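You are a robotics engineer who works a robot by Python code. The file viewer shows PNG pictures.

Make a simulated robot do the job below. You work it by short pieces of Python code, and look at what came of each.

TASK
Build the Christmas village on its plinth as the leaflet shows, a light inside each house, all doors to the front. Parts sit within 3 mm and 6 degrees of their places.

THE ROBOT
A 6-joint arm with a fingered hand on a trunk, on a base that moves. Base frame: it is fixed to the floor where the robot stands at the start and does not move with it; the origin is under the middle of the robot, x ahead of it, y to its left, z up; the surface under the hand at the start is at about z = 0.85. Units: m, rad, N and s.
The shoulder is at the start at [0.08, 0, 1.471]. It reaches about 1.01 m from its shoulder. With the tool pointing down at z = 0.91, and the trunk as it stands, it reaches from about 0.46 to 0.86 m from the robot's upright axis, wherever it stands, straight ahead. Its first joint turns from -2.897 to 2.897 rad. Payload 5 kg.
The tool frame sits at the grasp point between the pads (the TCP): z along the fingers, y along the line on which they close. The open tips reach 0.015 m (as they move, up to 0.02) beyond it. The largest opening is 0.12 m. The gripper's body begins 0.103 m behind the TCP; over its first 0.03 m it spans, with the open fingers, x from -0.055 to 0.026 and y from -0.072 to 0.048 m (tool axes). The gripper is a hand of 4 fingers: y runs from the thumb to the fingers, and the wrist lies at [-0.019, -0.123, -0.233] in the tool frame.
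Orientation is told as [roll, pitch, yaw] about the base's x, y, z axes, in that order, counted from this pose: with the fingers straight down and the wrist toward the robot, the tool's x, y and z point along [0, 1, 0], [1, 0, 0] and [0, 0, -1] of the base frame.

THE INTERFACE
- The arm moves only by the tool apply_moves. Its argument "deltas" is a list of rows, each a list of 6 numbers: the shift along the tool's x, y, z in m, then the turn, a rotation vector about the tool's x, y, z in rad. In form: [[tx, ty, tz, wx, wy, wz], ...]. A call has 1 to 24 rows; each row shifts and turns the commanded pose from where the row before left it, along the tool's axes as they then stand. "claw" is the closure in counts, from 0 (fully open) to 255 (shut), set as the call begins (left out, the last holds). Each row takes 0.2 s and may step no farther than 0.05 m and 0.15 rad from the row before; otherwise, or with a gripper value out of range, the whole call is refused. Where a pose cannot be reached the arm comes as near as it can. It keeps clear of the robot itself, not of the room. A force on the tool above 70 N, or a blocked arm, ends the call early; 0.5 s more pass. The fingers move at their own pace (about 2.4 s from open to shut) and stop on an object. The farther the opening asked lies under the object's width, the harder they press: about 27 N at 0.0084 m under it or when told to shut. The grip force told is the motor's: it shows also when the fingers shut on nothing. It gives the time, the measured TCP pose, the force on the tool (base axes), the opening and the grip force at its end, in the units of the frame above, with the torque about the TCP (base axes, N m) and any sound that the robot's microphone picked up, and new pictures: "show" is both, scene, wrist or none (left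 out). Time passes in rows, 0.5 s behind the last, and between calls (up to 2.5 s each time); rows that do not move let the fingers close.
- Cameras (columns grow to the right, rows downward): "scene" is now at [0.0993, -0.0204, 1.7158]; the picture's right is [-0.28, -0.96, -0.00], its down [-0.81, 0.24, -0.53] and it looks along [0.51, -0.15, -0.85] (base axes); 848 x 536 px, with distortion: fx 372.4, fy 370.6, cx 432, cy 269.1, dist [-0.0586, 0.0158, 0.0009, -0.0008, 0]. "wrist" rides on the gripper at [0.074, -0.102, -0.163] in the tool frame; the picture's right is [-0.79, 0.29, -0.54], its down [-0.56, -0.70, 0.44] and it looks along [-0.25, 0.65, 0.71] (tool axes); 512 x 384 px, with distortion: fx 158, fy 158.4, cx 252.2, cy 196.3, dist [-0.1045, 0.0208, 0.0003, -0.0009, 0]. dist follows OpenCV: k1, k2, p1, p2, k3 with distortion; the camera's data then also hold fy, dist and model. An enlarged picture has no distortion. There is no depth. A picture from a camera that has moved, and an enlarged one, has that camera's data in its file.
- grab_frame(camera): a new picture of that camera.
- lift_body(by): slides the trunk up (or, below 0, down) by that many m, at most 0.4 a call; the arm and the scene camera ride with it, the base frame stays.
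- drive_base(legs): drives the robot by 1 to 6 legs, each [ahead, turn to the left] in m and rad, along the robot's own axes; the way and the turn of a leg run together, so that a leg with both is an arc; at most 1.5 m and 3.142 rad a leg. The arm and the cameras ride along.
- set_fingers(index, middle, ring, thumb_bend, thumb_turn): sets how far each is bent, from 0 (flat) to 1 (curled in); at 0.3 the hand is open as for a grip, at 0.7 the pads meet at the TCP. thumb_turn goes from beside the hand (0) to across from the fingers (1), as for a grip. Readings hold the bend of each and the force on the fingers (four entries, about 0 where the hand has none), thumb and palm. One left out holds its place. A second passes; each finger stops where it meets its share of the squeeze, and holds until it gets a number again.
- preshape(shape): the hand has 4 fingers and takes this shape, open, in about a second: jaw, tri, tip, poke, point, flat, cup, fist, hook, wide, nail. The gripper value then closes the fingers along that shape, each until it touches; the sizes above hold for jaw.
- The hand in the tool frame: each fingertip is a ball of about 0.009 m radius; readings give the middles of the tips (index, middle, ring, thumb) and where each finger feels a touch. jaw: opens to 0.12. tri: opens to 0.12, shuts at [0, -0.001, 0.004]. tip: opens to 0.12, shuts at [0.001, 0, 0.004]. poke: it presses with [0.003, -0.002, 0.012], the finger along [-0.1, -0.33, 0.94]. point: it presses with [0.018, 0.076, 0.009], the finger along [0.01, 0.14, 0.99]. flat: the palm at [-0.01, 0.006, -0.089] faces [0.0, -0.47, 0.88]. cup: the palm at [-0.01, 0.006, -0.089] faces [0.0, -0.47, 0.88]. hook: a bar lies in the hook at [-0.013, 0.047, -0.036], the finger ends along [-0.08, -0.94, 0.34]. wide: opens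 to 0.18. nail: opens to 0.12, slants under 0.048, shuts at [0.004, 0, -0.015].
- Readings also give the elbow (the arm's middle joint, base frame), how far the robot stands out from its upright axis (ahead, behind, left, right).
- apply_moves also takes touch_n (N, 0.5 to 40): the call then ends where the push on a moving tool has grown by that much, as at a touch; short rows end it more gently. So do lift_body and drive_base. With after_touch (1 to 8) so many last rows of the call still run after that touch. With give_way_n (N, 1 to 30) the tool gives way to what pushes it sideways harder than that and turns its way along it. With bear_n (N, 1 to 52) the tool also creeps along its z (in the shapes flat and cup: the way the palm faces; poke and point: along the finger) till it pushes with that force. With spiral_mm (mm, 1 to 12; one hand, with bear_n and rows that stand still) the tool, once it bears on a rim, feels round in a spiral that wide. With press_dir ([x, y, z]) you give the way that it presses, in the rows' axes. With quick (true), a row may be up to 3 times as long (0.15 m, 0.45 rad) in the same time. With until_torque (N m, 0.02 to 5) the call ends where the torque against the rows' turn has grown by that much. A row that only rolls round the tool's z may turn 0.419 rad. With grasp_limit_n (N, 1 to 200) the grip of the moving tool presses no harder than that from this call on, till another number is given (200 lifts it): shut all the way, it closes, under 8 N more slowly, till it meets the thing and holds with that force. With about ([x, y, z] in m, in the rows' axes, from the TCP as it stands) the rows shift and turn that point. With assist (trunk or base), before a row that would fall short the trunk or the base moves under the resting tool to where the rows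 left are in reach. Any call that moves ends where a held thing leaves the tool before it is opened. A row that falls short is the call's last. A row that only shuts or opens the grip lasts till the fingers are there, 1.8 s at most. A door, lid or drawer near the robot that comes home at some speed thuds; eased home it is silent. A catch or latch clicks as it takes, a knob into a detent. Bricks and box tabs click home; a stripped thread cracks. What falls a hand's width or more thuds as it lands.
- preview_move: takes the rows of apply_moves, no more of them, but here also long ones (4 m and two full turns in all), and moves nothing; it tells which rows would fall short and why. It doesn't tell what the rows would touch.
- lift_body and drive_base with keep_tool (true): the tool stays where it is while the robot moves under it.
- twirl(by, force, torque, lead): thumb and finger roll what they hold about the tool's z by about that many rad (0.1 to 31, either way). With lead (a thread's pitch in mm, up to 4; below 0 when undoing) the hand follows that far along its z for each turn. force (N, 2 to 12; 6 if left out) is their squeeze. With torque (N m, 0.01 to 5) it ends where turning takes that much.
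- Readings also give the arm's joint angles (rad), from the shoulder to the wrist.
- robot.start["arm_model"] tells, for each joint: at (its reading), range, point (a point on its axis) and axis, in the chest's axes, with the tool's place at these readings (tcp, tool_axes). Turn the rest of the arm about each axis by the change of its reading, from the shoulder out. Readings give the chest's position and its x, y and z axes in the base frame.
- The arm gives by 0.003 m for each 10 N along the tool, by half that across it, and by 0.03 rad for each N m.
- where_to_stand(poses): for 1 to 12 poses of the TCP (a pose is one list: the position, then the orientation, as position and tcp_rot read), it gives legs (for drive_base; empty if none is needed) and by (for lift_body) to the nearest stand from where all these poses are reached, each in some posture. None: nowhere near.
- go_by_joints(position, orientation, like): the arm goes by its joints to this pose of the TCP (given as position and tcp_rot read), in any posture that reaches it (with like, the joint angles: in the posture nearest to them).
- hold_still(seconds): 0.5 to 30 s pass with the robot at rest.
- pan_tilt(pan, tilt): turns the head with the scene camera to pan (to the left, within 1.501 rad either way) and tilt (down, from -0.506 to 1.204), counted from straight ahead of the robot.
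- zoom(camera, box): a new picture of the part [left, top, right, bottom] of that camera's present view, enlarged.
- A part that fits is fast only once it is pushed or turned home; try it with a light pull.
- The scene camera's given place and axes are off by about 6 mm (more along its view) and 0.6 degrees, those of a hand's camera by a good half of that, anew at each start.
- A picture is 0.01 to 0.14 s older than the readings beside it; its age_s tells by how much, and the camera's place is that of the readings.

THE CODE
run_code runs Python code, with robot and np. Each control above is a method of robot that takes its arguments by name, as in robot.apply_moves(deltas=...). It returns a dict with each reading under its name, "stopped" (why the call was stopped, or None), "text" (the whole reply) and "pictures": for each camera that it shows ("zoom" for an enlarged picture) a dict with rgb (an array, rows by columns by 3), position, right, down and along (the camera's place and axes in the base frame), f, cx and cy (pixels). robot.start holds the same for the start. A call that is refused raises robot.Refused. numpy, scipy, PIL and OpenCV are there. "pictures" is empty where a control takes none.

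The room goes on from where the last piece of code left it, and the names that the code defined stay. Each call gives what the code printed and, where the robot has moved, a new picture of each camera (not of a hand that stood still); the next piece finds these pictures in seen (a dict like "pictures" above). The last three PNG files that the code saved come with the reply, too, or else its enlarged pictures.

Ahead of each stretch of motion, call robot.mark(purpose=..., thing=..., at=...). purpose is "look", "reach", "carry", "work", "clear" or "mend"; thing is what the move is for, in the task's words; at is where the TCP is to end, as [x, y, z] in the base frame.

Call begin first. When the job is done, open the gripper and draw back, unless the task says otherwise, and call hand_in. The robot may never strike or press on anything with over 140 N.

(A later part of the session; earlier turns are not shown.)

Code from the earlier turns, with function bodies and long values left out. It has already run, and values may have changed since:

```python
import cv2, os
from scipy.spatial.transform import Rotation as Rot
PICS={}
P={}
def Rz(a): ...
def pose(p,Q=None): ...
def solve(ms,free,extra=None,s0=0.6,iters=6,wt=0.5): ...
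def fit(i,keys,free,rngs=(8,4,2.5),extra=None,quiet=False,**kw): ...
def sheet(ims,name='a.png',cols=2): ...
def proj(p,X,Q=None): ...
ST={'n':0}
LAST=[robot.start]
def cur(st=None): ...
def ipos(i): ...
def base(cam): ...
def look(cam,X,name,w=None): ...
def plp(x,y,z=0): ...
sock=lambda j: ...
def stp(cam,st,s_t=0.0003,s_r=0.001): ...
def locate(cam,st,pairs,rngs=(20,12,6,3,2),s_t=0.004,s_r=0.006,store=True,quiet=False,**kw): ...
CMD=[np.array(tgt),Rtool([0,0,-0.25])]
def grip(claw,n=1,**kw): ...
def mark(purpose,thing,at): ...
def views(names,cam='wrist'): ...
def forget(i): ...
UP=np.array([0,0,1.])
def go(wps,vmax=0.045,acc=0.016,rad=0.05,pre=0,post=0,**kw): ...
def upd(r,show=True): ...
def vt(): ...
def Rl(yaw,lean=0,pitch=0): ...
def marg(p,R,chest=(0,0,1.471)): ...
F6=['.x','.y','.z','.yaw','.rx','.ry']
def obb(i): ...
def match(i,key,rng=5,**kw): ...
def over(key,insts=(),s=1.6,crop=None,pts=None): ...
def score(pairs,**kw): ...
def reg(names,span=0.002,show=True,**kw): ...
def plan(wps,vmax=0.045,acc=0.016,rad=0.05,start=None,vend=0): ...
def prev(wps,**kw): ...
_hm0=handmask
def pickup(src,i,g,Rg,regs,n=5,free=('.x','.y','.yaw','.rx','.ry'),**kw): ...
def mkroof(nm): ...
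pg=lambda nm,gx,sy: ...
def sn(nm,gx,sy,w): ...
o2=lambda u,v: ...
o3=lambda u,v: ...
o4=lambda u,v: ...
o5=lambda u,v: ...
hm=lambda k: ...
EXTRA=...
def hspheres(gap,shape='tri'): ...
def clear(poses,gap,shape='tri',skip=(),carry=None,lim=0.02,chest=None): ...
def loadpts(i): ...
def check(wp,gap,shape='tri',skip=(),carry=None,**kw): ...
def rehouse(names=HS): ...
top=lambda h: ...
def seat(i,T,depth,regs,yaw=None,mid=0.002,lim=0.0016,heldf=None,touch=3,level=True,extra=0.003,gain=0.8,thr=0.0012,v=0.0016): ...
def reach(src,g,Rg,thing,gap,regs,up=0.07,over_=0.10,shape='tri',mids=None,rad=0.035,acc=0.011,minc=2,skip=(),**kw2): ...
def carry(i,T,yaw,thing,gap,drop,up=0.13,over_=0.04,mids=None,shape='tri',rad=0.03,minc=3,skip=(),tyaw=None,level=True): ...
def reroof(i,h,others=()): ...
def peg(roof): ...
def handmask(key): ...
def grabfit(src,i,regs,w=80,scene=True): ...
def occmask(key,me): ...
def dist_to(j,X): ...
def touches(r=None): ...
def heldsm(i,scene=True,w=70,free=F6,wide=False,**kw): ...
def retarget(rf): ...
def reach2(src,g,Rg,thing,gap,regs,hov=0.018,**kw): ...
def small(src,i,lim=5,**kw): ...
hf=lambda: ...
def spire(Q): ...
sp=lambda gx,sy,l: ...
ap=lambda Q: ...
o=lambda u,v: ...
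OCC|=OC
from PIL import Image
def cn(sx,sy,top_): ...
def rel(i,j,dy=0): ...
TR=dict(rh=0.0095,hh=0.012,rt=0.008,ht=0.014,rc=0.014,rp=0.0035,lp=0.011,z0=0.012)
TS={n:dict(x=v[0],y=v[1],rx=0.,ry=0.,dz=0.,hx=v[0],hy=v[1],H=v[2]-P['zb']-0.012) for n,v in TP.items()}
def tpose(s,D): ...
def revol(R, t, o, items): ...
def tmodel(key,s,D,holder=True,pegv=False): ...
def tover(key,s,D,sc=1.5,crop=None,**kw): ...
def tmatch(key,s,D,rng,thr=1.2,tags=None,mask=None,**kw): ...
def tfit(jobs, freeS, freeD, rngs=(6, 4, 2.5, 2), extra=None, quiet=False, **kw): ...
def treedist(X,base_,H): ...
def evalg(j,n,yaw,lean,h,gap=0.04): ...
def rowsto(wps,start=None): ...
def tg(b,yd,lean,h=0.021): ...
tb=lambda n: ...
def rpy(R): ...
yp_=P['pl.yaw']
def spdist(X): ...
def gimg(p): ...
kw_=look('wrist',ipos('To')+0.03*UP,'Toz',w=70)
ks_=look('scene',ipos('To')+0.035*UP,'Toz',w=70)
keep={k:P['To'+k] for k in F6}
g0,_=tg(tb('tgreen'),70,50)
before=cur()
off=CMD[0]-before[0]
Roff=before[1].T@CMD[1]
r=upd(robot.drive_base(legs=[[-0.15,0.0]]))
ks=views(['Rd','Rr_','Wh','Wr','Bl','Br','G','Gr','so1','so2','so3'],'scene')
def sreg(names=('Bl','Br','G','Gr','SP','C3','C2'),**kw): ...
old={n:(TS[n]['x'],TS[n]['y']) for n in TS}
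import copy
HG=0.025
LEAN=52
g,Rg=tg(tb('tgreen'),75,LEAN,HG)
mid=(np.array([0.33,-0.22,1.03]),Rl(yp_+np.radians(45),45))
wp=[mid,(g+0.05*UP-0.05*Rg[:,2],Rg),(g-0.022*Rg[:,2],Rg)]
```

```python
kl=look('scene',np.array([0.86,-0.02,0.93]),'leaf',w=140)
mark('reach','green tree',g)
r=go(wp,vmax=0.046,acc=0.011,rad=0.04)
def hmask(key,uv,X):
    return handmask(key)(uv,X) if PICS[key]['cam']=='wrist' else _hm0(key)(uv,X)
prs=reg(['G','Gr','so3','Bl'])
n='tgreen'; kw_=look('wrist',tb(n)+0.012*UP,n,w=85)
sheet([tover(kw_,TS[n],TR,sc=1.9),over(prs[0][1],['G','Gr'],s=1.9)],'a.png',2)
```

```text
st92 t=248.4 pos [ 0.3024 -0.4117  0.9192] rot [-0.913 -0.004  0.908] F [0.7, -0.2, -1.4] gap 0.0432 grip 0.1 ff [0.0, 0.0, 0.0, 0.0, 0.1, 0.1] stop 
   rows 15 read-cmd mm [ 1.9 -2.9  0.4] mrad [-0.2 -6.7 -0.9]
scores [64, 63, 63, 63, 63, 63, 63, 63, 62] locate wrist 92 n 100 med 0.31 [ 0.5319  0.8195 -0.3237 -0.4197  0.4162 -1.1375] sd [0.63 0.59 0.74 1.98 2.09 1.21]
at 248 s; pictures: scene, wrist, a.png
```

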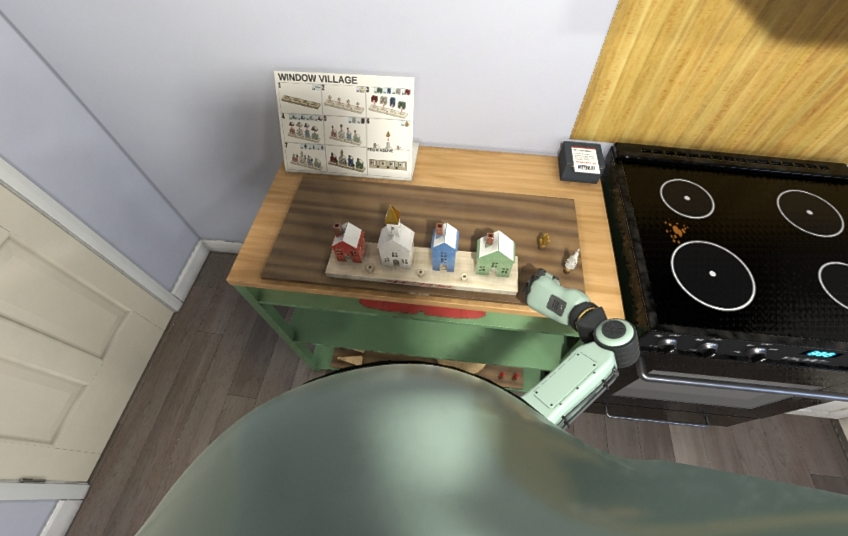

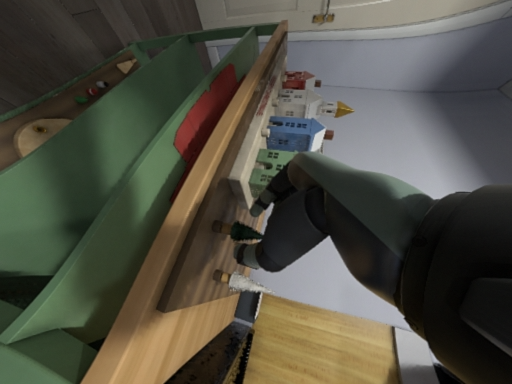

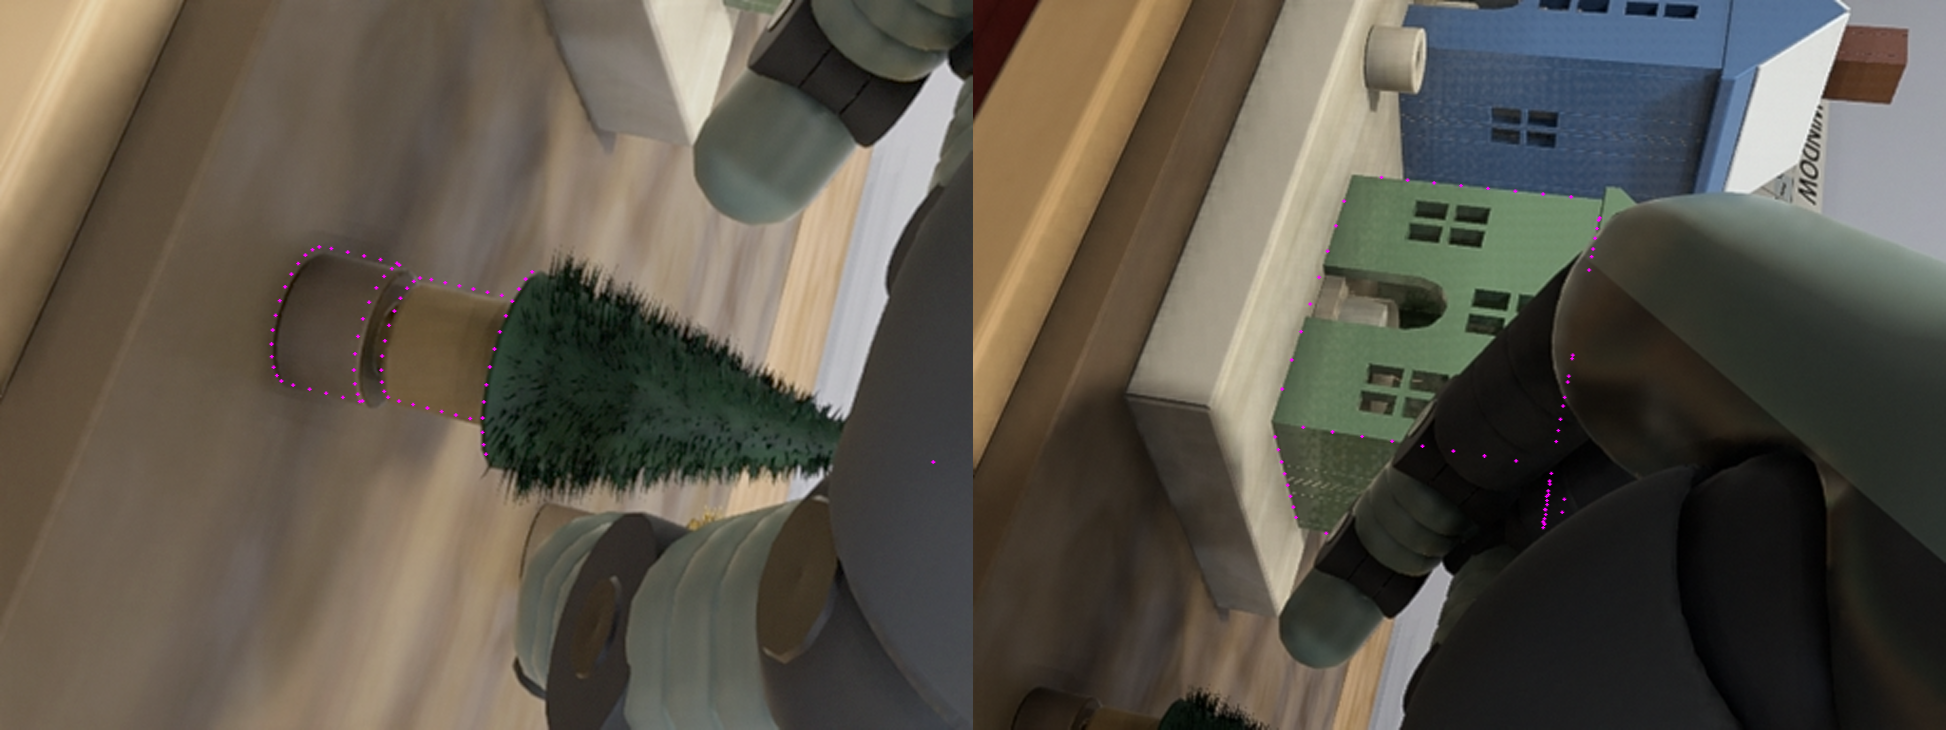

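```python
def tloc(trees,names,w=85,rngs=(6,4,2.5,2),**kw):
    st=ST['n']; prs=views(names); tk=[(TS[n],look('wrist',tb(n)+0.008*UP,n,w=w)) for n in trees]; tk=[a for a in tk if a[1]]
    ks=stp('wrist',st,0.0015,0.003)
    for rng in rngs:
        ms=[m for m in (match(i,k,rng) for i,k in prs) if m]
        M=[(k,tmodel(k,s,TR)[0],tmatch(k,s,TR,rng,mask=hmask)) for s,k in tk]
        ex=lambda Q:np.concatenate([(lambda r:r/np.sqrt(1+(r/max(1,rng/3))**2))(((proj(PICS[k],X,Q)-m[1])*m[2]).sum(1)[m[0]]) for k,X,m in M]).tolist()
        sd,med=solve(ms,ks,ex,s0=max(.6,rng/6))
    print('tloc n',sum(len(m['idx']) for m in ms),sum(m[0].sum() for _,_,m in M),'med %.2f %.2f'%(med,np.median(np.abs(ex(P)))),np.round(np.array([P[k] for k in ks])*1000,2),'sd',np.round(np.array([sd[k] for k in ks])*1000,2))
    return [k for _,k in tk]
def tiprel(b):
    p,R=vt(); tips=np.array(LAST[0]['fingertips'])[[0,3]]@R.T+p; y=R[:,1]*[1,1,0]; y/=np.linalg.norm(y); x=np.cross(y,UP)
    return np.round((tips-b)@np.c_[x,y,UP]*1000,1)
ks=tloc(['tgreen','twhite'],['G','so3','Bl'])
p,R=vt(); d=g-p; print('d tool',d@Rg*1000, 'rot',Rot.from_matrix(Rg@R.T).as_rotvec()*1000)
d0=d-0.022*Rg[:,2]; Rn=Rg@R.T@CMD[1]; dd=0.022*Rg[:,2]+0.85*d0
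go([(CMD[0]+0.85*d0+0.009*Rg[:,2],Rn),(CMD[0]+dd,Rn)],vmax=0.006,acc=0.003,rad=0.003)
ks=tloc(['tgreen','twhite'],['G','so3','Bl']); print('tips (ahead,left,up)',tiprel(tb('tgreen')))
sheet([tover(ks[0],TS['tgreen'],TR,sc=1.9),tover(ks[1],TS['twhite'],TR,sc=1.9)],'a.png',2)
Image.fromarray(cv2.resize(PICS[kl]['rgb'],None,fx=2,fy=2,interpolation=cv2.INTER_CUBIC)).save('b.png')
```

```text
tloc n 93 145 med 0.41 0.39 [ 0.71  0.29 -0.15 -1.15 -0.73  0.37] sd [0.31 0.22 0.14 0.74 1.14 0.47]
d tool [ 3.2094  1.3169 19.2088] rot [0.677  5.3303 0.9858]
st93 t=249.8 pos [ 0.3141 -0.4181  0.904 ] rot [-0.903  0.     0.908] F [0.7, 0.2, 0.8] gap 0.0432 grip 0.0 ff [0.0, 0.0, 0.1, 0.0, 0.1, 0.1] stop 
   rows 6 read-cmd mm [ 2.1 -1.8 -0.5] mrad [ 2.1 -1.7 -1.9]
tloc n 89 145 med 0.47 0.47 [ 0.32  0.34  0.05 -0.39  1.91  0.91] sd [0.3  0.21 0.15 0.77 1.15 0.46]
tips (ahead,left,up) [[  0.4  32.6  24.4]
 [ -0.3 -31.6  25.9]]
at 250 s; pictures: scene, wrist, a.png, b.png
```

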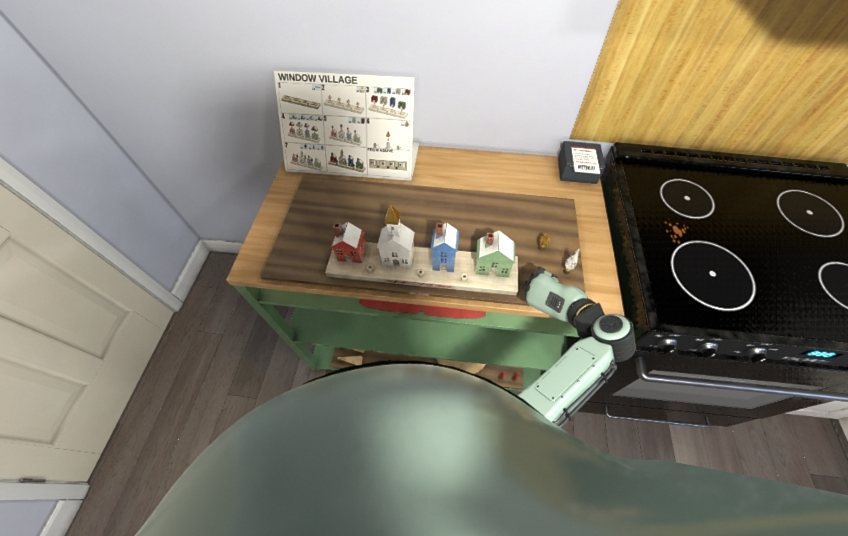

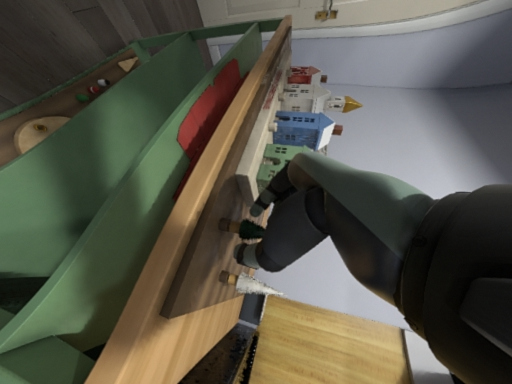

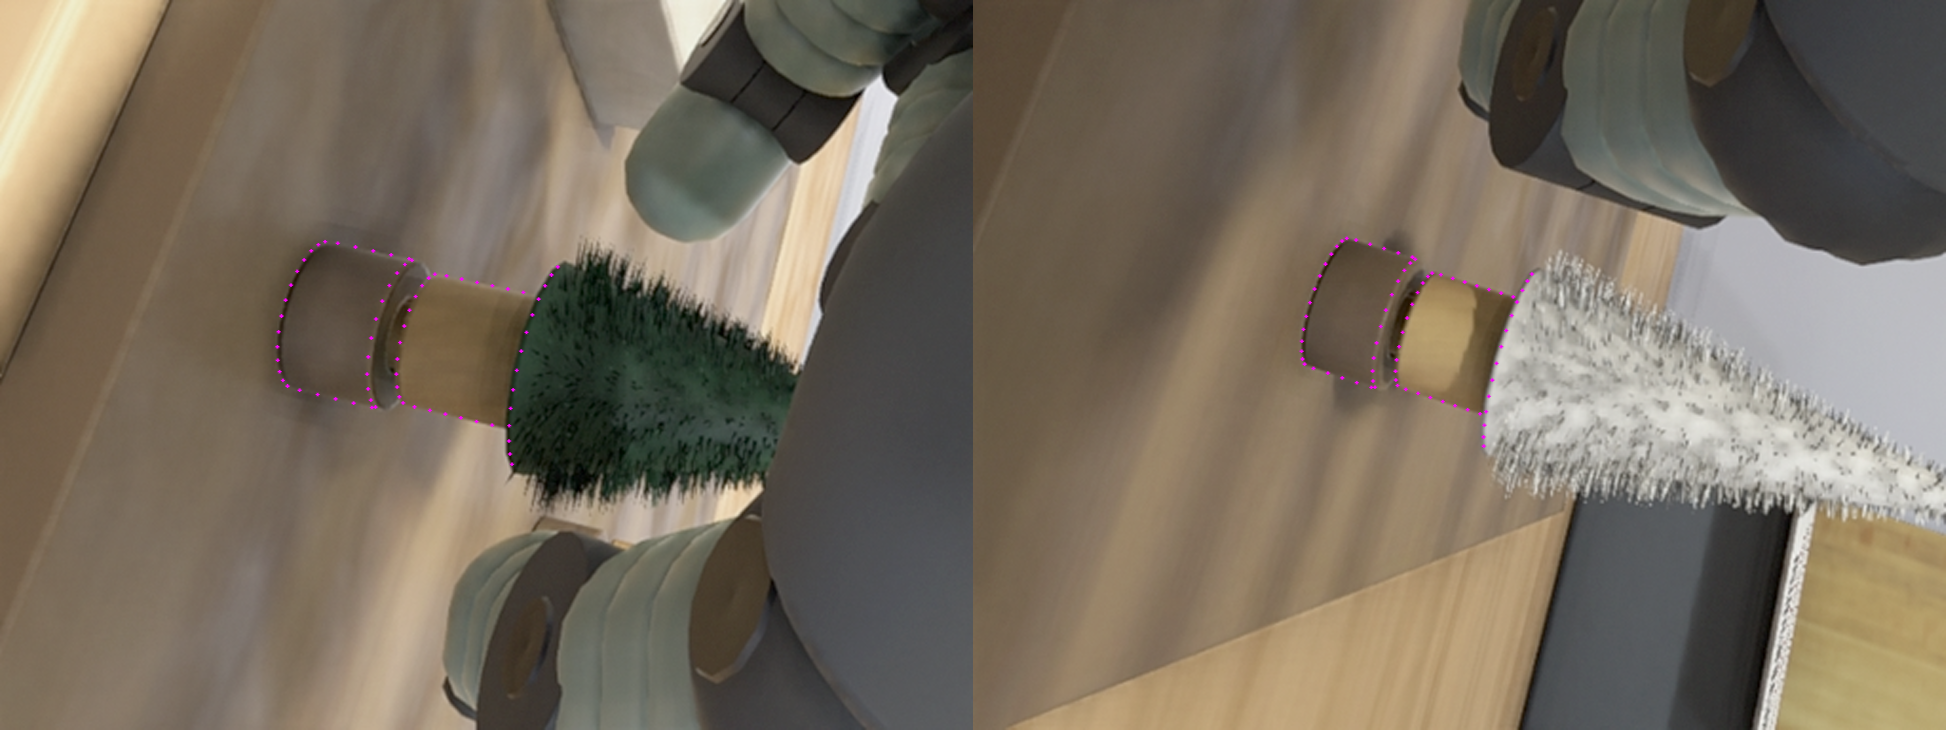

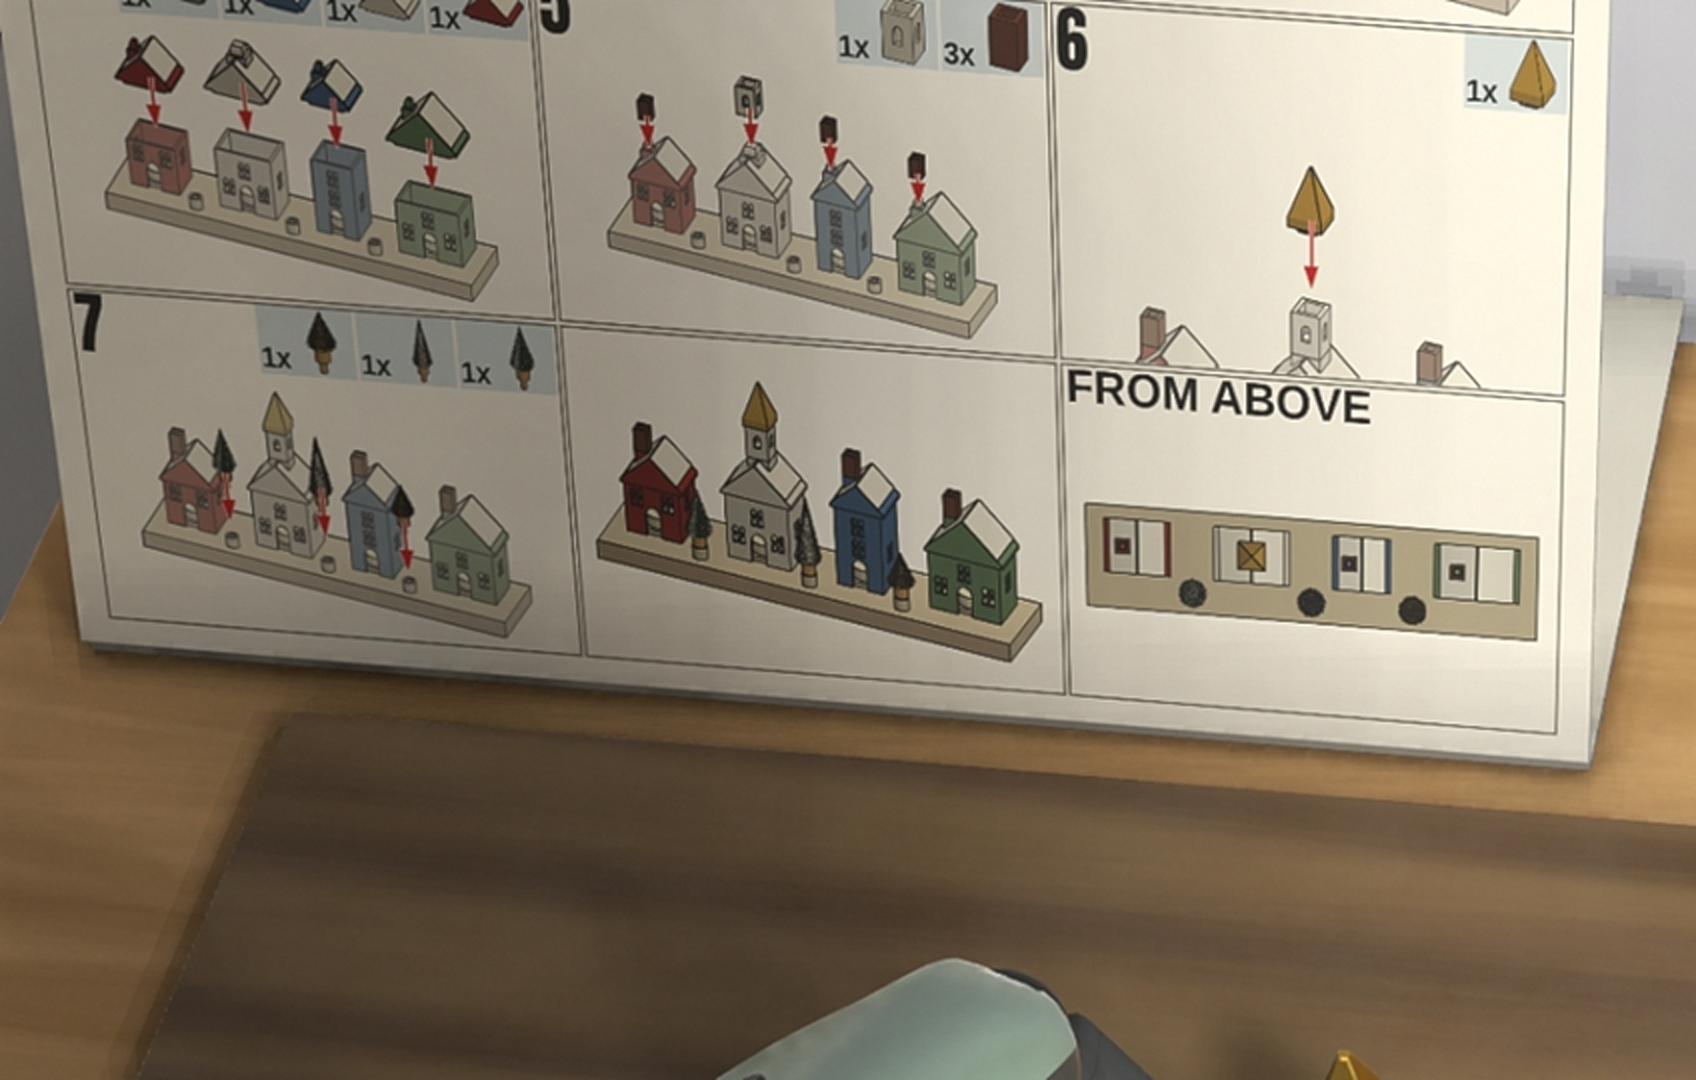

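```python
r=grip(255,grasp_limit_n=6)
def tstate(n,s=None):
    s=s or TS[n]; R,t=tpose(s,TR); return R,t
def tset(s,R,t):
    z=R[:,2]; ax=np.cross([0,0,1.],z); nn=np.linalg.norm(ax); rv=ax/nn*np.arctan2(nn,z[2]) if nn>1e-9 else np.zeros(3)
    s.update(x=float(t[0]),y=float(t[1]),dz=float(t[2]-P['zb']-TR['z0']),rx=float(rv[0]),ry=float(rv[1]))
ks=tloc(['twhite'],['G','so3','Bl'])
n='tgreen'; kw_=look('wrist',tb(n)+0.008*UP,n,w=70); s0=copy.deepcopy(TS[n])
tfit([(TS[n],kw_)],['x','y','dz','rx','ry','hx','hy'],[],mask=hmask)
print({k:round((TS[n][k]-s0[k])*1000,2) for k in s0}); print(tiprel(tstate(n)[1]))
p,R=vt(); Rt_,tt=tstate(n); print('touch in tree frame',[np.round((p+R@c-tt)@Rt_*1000,1) for c in touches()],[np.hypot(*((p+R@c-tt)@Rt_)[:2]) for c in touches()])
Image.fromarray(tover(kw_,TS[n],TR,sc=3)).save('a.png')
```

```text
st94 t=251.7 pos [ 0.3138 -0.4179  0.9045] rot [-0.905  0.     0.908] F [-0.4, 0.2, 1.7] gap 0.0229 grip 6.3 ff [4.4, 0.1, 0.0, 0.1, 4.3, 0.0] stop 
  | mean force: [-0.07, -0.07, 0.19] | touch: [[0.0038, 0.0127, 0.0057], -, -, [0.0018, -0.0148, 0.0046]]
   tips [[0.0016, 0.0191, 0.0056], [-0.0112, -0.0034, -0.0631], [-0.0332, -0.0075, -0.0722], [-0.0001, -0.0223, 0.0032]]
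tloc n 91 75 med 0.37 0.41 [0.55 0.8  0.17 0.91 0.91 1.38] sd [0.56 0.53 0.17 1.6  2.02 0.65]
n 70 med 0.25 x=0.3222(0.9) y=-0.4229(0.1) dz=-0.0019(0.4) rx=-0.0160(3.8) ry=0.0044(10.8) hx=0.3170(0.1) hy=-0.4215(0.0)
{'x': 5.53, 'y': -1.55, 'rx': -16.03, 'ry': 4.44, 'dz': -1.94, 'hx': 0.37, 'hy': -0.05, 'H': np.float64(0.0)}
[[ -4.8  17.6  25. ]
 [ -5.7 -23.8  27.8]]
touch in tree frame [array([ 2. , 12.2, 23.4]), array([-14.7,  -9.7,  25.2])] [np.float64(0.012377706415807125), np.float64(0.017607900407895304)]
at 252 s; pictures: scene, wrist, a.png
```

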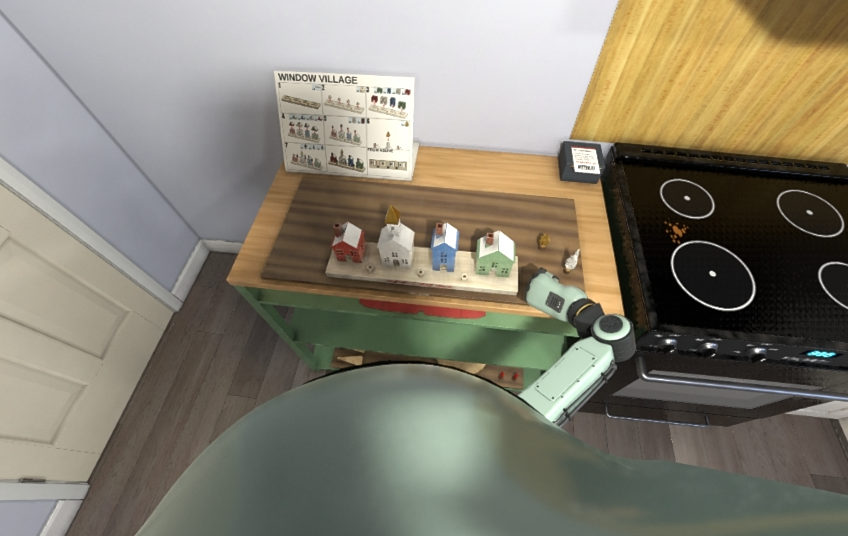

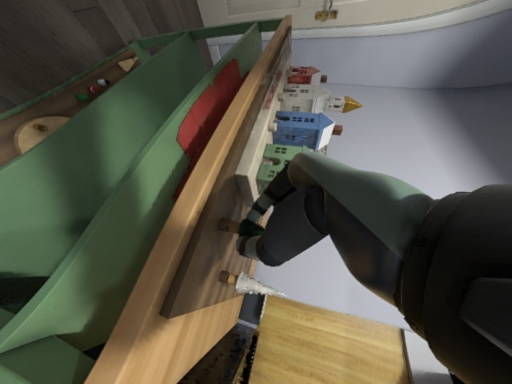

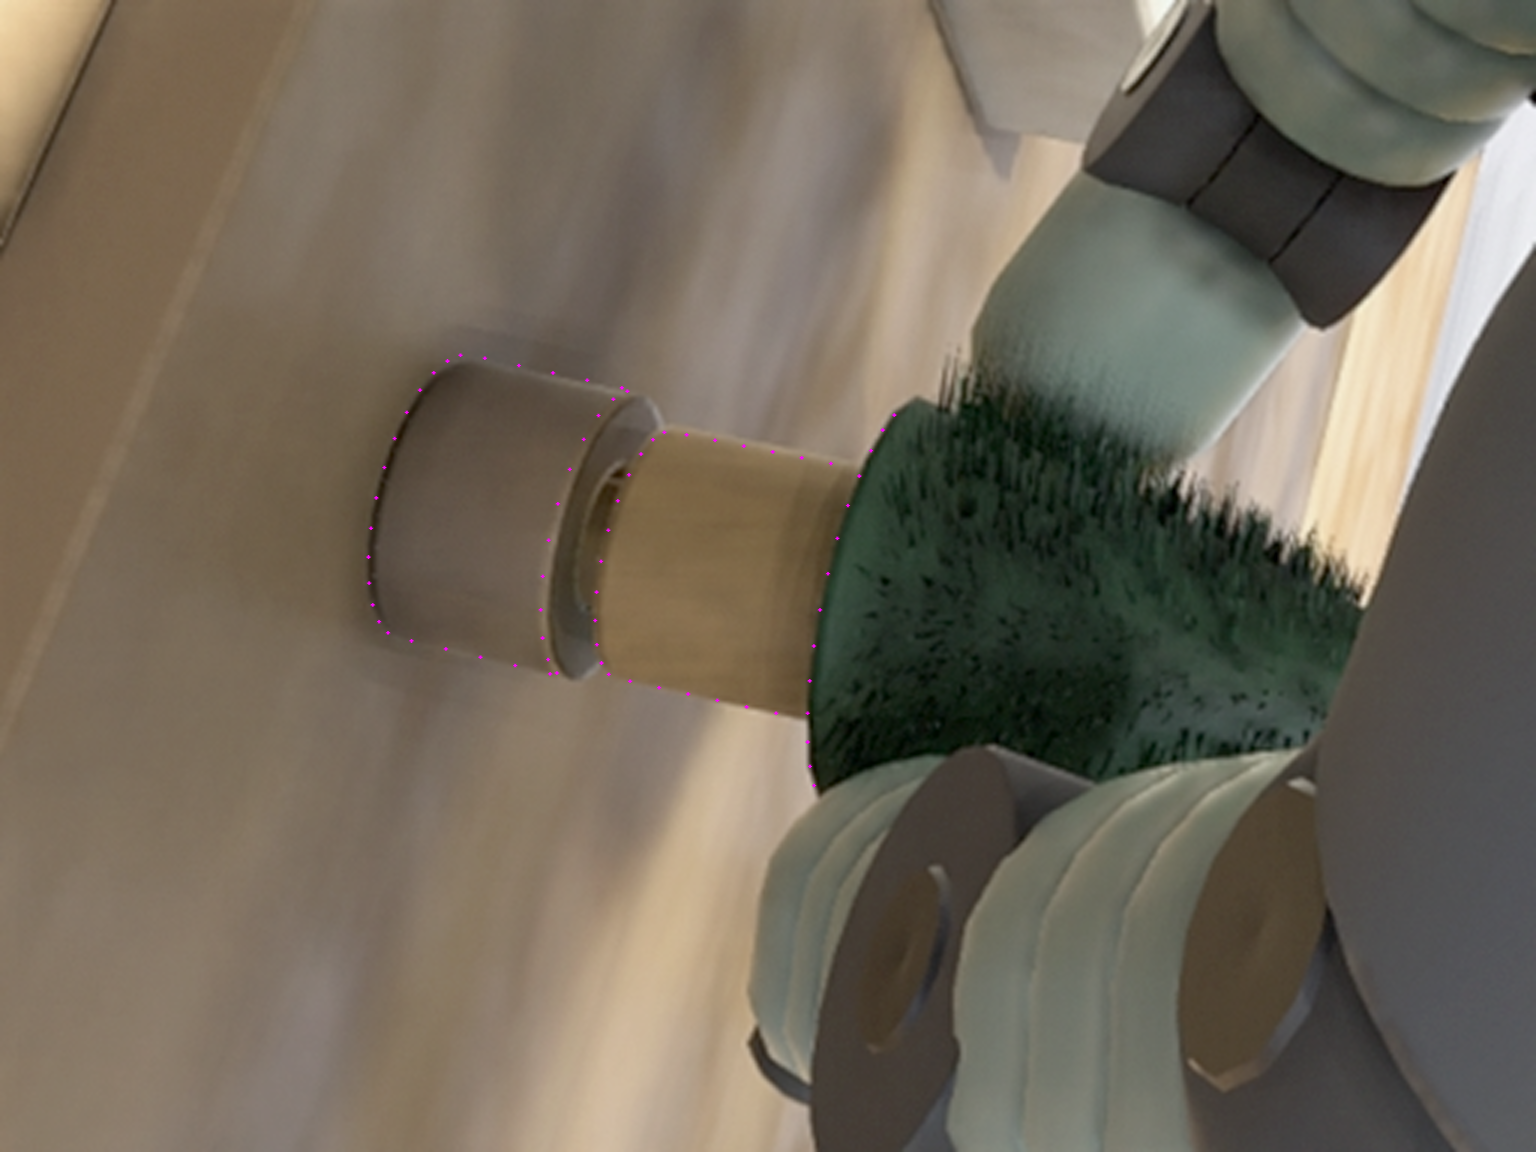

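```python
TS['tgreen'].update(s0)
tfit([(TS['tgreen'],'w93_tgreen'),(TS['tgreen'],'w92_tgreen'),(TS['twhite'],'w93_twhite'),(TS['twhite'],'w94_twhite')],[],['z0','ht','rc','rt','hh'],mask=hmask,rngs=(3,2.5,2))
def pinchmid():
    p,R=vt(); return p+R@np.array(LAST[0]['fingertips'])[[0,3]].mean(0)
TH={}
def tfitheld(n,key,s_p=0.0006,s_r=0.04,pegv=False,multi=False,quiet=False,rngs=(6,4,2.5,2)):
    s=TS[n]; m=pinchmid(); _,Rt=vt(); c=m+Rt@TH[n]['off']; r0=(s['rx'],s['ry']); h=TH[n]['h']
    def ex():
        R,t=tpose(s,TR); e=t+R[:,2]*h-c; return np.r_[e[:2]/s_p,e[2]/0.002,(s['rx']-r0[0])/s_r,(s['ry']-r0[1])/s_r]*0.6
    R0_,t0=tpose(s,TR); res=[]
    for a,b,dz in [(0,0,0)]+([(.06,0,0),(-.06,0,0),(0,.06,0),(0,-.06,0),(0,0,.001),(0,0,-.001)] if multi else []):
        R=Rot.from_rotvec([a,b,0]).as_matrix()@R0_; tset(s,R,t0+R0_[:,2]*h-R[:,2]*h+dz*UP)
        sc=tfit([(s,key)],['x','y','dz','rx','ry'],[],rngs=rngs,extra=ex,quiet=True,mask=hmask,holder=False,pegv=pegv); res.append((sc,dict(s)))
    res.sort(key=lambda a:-a[0]); s.update(res[0][1]); print([int(a[0]) for a in res],end=' ')
    tfit([(s,key)],['x','y','dz','rx','ry'],[],rngs=(2,),extra=ex,quiet=quiet,mask=hmask,holder=False,pegv=pegv)
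    R,t=tpose(s,TR); print('   pinch dev mm',np.round((t+R[:,2]*h-c)*1000,2),'tilt deg',np.round(np.degrees([s['rx'],s['ry']]),2))
def tattach(n):
    o,Rc=pose(base('wrist')); R,t=tpose(TS[n],TR); TH[n]['rel']=(Rc.T@R,Rc.T@(t-o))
def tpredict(n):
    o,Rc=pose(base('wrist')); tset(TS[n],Rc@TH[n]['rel'][0],Rc@TH[n]['rel'][1]+o)
def tpinched(n,key):
    s=TS[n]; b=np.array([s['hx'],s['hy'],P['zb']+TR['z0']]); m=pinchmid(); _,Rt=vt(); h=m[2]-b[2]
    r0=dict(s)
    def ex():
        R,t=tpose(s,TR); e=t-R[:,2]*0.006-b; return np.r_[e[:2]/0.0004,s['dz']/0.0006,s['rx']/0.03,s['ry']/0.03]*0.6
    tfit([(s,key)],['x','y','dz','rx','ry'],[],extra=ex,mask=hmask,holder=False)
    R,t=tpose(s,TR); TH[n]=dict(h=h,off=Rt.T@(t+R[:,2]*h-m)); tattach(n); print('h',round(h,4),'axis-pinchmid tool mm',np.round(TH[n]['off']*1000,2))
tpinched('tgreen',kw_)
EXTRA['tgreen']=(EXTRA['tgreen'][0],0.0095,P['zb']+0.0125)
Tg=sock(1)
mark('carry','green tree',tg(Tg,90,LEAN,HG)[0])
r=go([(CMD[0]+0.028*UP,CMD[1])],vmax=0.008,acc=0.002)
ks=tloc(['twhite'],['G','so3','Bl']); tpredict(n)
kw_=look('wrist',tpose(TS[n],TR)[1]+0.001*UP,n,w=70)
Image.fromarray(tover(kw_,TS[n],TR,sc=3,holder=False,pegv=True)).save('a.png')
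```

```text
n 289 med 0.28 z0=0.0148(0.0) ht=0.0153(0.1) rc=0.0126(0.2) rt=0.0079(0.0) hh=0.0114(0.0)
n 36 med 0.23 x=0.3165(0.4) y=-0.4218(0.1) dz=0.0004(0.2) rx=-0.0148(4.3) ry=-0.0262(9.0)
h 0.0243 axis-pinchmid tool mm [ 0.05  0.36 -0.75]
st95 t=253.5 pos [ 0.3148 -0.4192  0.9316] rot [-0.903  0.002  0.908] F [1.0, -0.1, 0.2] gap 0.0231 grip 6.0 ff [4.8, 0.1, 0.1, 0.0, 4.8, 0.1] stop 
  | touch: [[0.0031, 0.012, 0.0056], -, -, [0.002, -0.0151, 0.0045]]
   rows 8 read-cmd mm [ 2.8 -2.9 -0.9] mrad [ 0.6 -0.5 -1.9]
tloc n 98 74 med 0.39 0.26 [0.26 0.17 1.33 1.7  1.   0.87] sd [0.57 0.47 0.15 1.39 1.99 0.67]
at 254 s; pictures: scene, wrist, a.png
```

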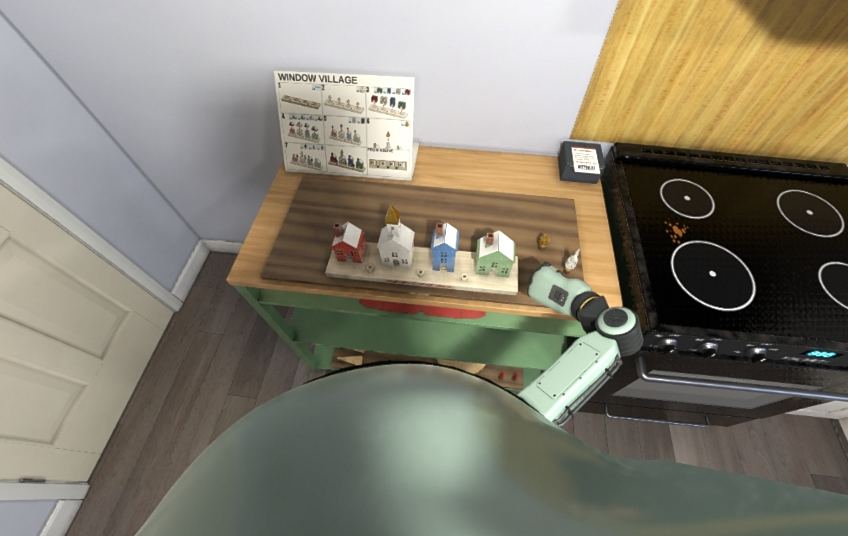

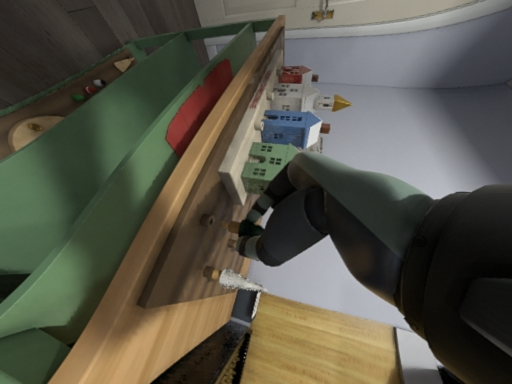

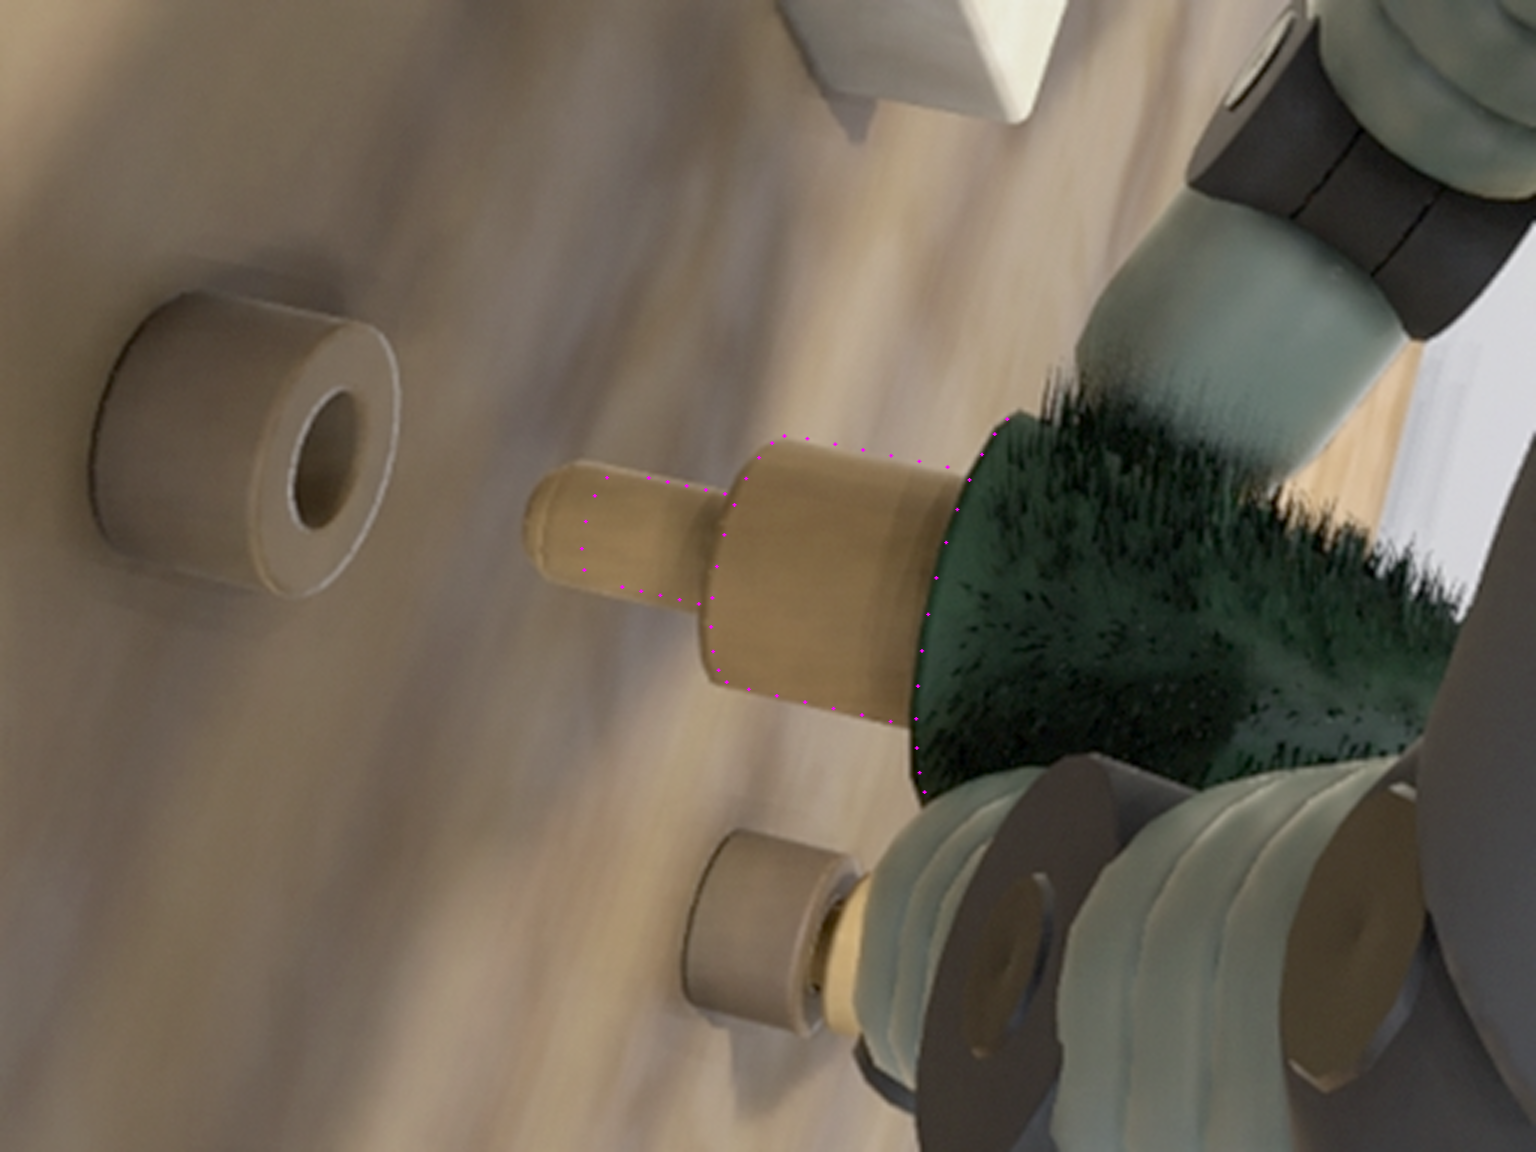

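```python
TR.update(rp=0.0039,lp=0.0135)
tfitheld(n,kw_,pegv=True,multi=True)
tfit([(TS[n],kw_)],[],['rp','lp'],mask=hmask,holder=False,pegv=True,rngs=(3,2))
tfitheld(n,kw_,pegv=True); tattach(n)
im0=tover(kw_,TS[n],TR,sc=1.9,holder=False,pegv=True)
LP=0.0148
def tload(n):
    R,t=tpose(TS[n],TR); p,Rt=vt(); a=np.linspace(0,2*np.pi,8,endpoint=False)
    pts=np.r_[np.c_[.004*np.cos(a),.004*np.sin(a),0*a-LP],np.c_[.008*np.cos(a),.008*np.sin(a),0*a],np.c_[.016*np.cos(a),.016*np.sin(a),0*a+.017],[[0,0,TS[n]['H']]]]
    return (pts@R.T+t-p)@Rt
def taim(n,T,yd=None,level=1.,frm=None):
    p,Rt=frm or CMD; R,t=tpose(TS[n],TR); dR=Rot.from_rotvec([-level*TS[n]['rx'],-level*TS[n]['ry'],0]).as_matrix()
    if yd is not None:
        y=(dR@vt()[1])[:,1]; dR=Rz(yp_+np.radians(yd)-np.arctan2(y[1],y[0]))@dR
    tip=t-LP*R[:,2]
    return np.array(T)+dR@(p-tip),dR@Rt     # T: where the peg's tip is to be
def pz(x,y,z): return np.r_[plp(x,y)[:2],z]
def tcarry(n,j,lift=None,hov=0.005,first=None):
    p,R=taim(n,sock(j)+hov*UP,yd=90,frm=vt()); yj=P[f'k{j}']
    wp=([(CMD[0]+lift*UP,CMD[1])] if lift else [])+(first(R) if first else [])+[(pz(-0.088,yj-0.035,p[2]+0.012),R),(p+0.008*UP,R),(p,R)]; kw=dict(vmax=0.045,acc=0.009,rad=0.025)
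    rows,ps=plan(wp,start=tuple(CMD),**kw); ok=prev(wp,**kw); c=clear([tuple(CMD)]+ps,0.026,'tip',(n,),tload(n),lim=0.025)
    return wp,kw,ok,c
wp,kw,ok,c=tcarry(n,1,first=lambda R:[(pz(-0.088,-0.45,0.958),Rl(yp_+np.radians(80),LEAN))])
assert ok and all(v[0]>=5 for v in c.values())
r=go(wp,**kw)
prs=reg(['so1','Rd','Wh','Rr_','so2']); tpredict(n)
kw_=look('wrist',sock(1)+0.014*UP,n,w=70); tfitheld(n,kw_,pegv=True,multi=True); tattach(n)
def trep(n,j):
    R,t=tpose(TS[n],TR); Rp=Rz(yp_); e=(t-LP*R[:,2]-sock(j))@Rp*1000; tl=R[:,2]@Rp
    print(n,'peg tip - socket (back,left,up) mm',np.round(e,2),'top leans (back,left) deg',np.round(np.degrees(tl[:2]),2)); return t-LP*R[:,2]-sock(j)
trep(n,1)
def both(key,n,sc=1.9):
    im=tover(key,TS[n],TR,sc=sc,holder=False,pegv=True); a=np.linspace(0,2*np.pi,24,endpoint=False)
    for j in (1,2,3):
        for uv in proj(PICS[key],sock(j)+P['kr']*np.c_[np.cos(a),np.sin(a),0*a]):
            if abs(uv).max()<3000: cv2.circle(im,tuple(int(round(((c+.5)*sc-.5)*8)) for c in uv),10,(255,0,0),-1,cv2.LINE_AA,3)
    return im
Image.fromarray(both(kw_,n,3)).save('a.png')
```

```text
[39, 38, 38, 37, 37, 36, 35] n 53 med 0.24 x=0.3203(0.9) y=-0.4227(0.1) dz=0.0261(0.4) rx=-0.0102(3.2) ry=-0.0314(7.1)
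   pinch dev mm [ 2.4  -0.23 -1.01] tilt deg [-0.59 -1.8 ]
n 53 med 0.25 rp=0.0041(0.0) lp=0.0134(0.1)
[40] n 54 med 0.05 x=0.3207(0.8) y=-0.4228(0.1) dz=0.0256(0.3) rx=-0.0046(2.6) ry=-0.0018(6.9)
   pinch dev mm [ 3.57 -0.41 -1.57] tilt deg [-0.26 -0.1 ]
16 every row is in reach
clearance {'Rr_': (8, 'fing', 16), 'Wh': (10, 'thumb', 16), 'Wr': (13, 'thumb', 15), 'Rd': (10, 'fing', 16), 'pl': (18, 'load', 16)}
st96 t=257.2 pos [ 0.4929 -0.0047  0.9467] rot [-0.899 -0.003  1.168] F [0.6, -0.1, 0.3] gap 0.0255 grip 6.1 ff [4.7, 0.0, 0.0, 0.0, 4.9, 0.0] stop 
  | touch: [[0.0024, 0.013, 0.0052], -, -, [0.0032, -0.0139, 0.0041]]
   rows 16 read-cmd mm [ 3.3 -0.8 -0.4] mrad [-0.5  1.  -2.7]
scores [58, 57, 56, 56, 54, 53, 34, 31, 28] locate wrist 96 n 117 med 0.44 [ 1.0293 -0.0695  0.1652  1.3277  0.1738  0.8024] sd [0.45 0.42 0.16 1.67 1.72 1.73]
[41, 40, 40, 35, 34, 27, 17] n 52 med 0.25 x=0.4949(0.5) y=-0.0069(0.1) dz=0.0420(0.2) rx=0.0333(2.7) ry=-0.0524(5.5)
   pinch dev mm [-0.2  -0.5  -0.34] tilt deg [ 1.91 -3.  ]
tgreen peg tip - socket (back,left,up) mm [1.36 0.21 6.55] top leans (back,left) deg [-2.02 -2.92]
at 257 s; pictures: scene, wrist, a.png
```

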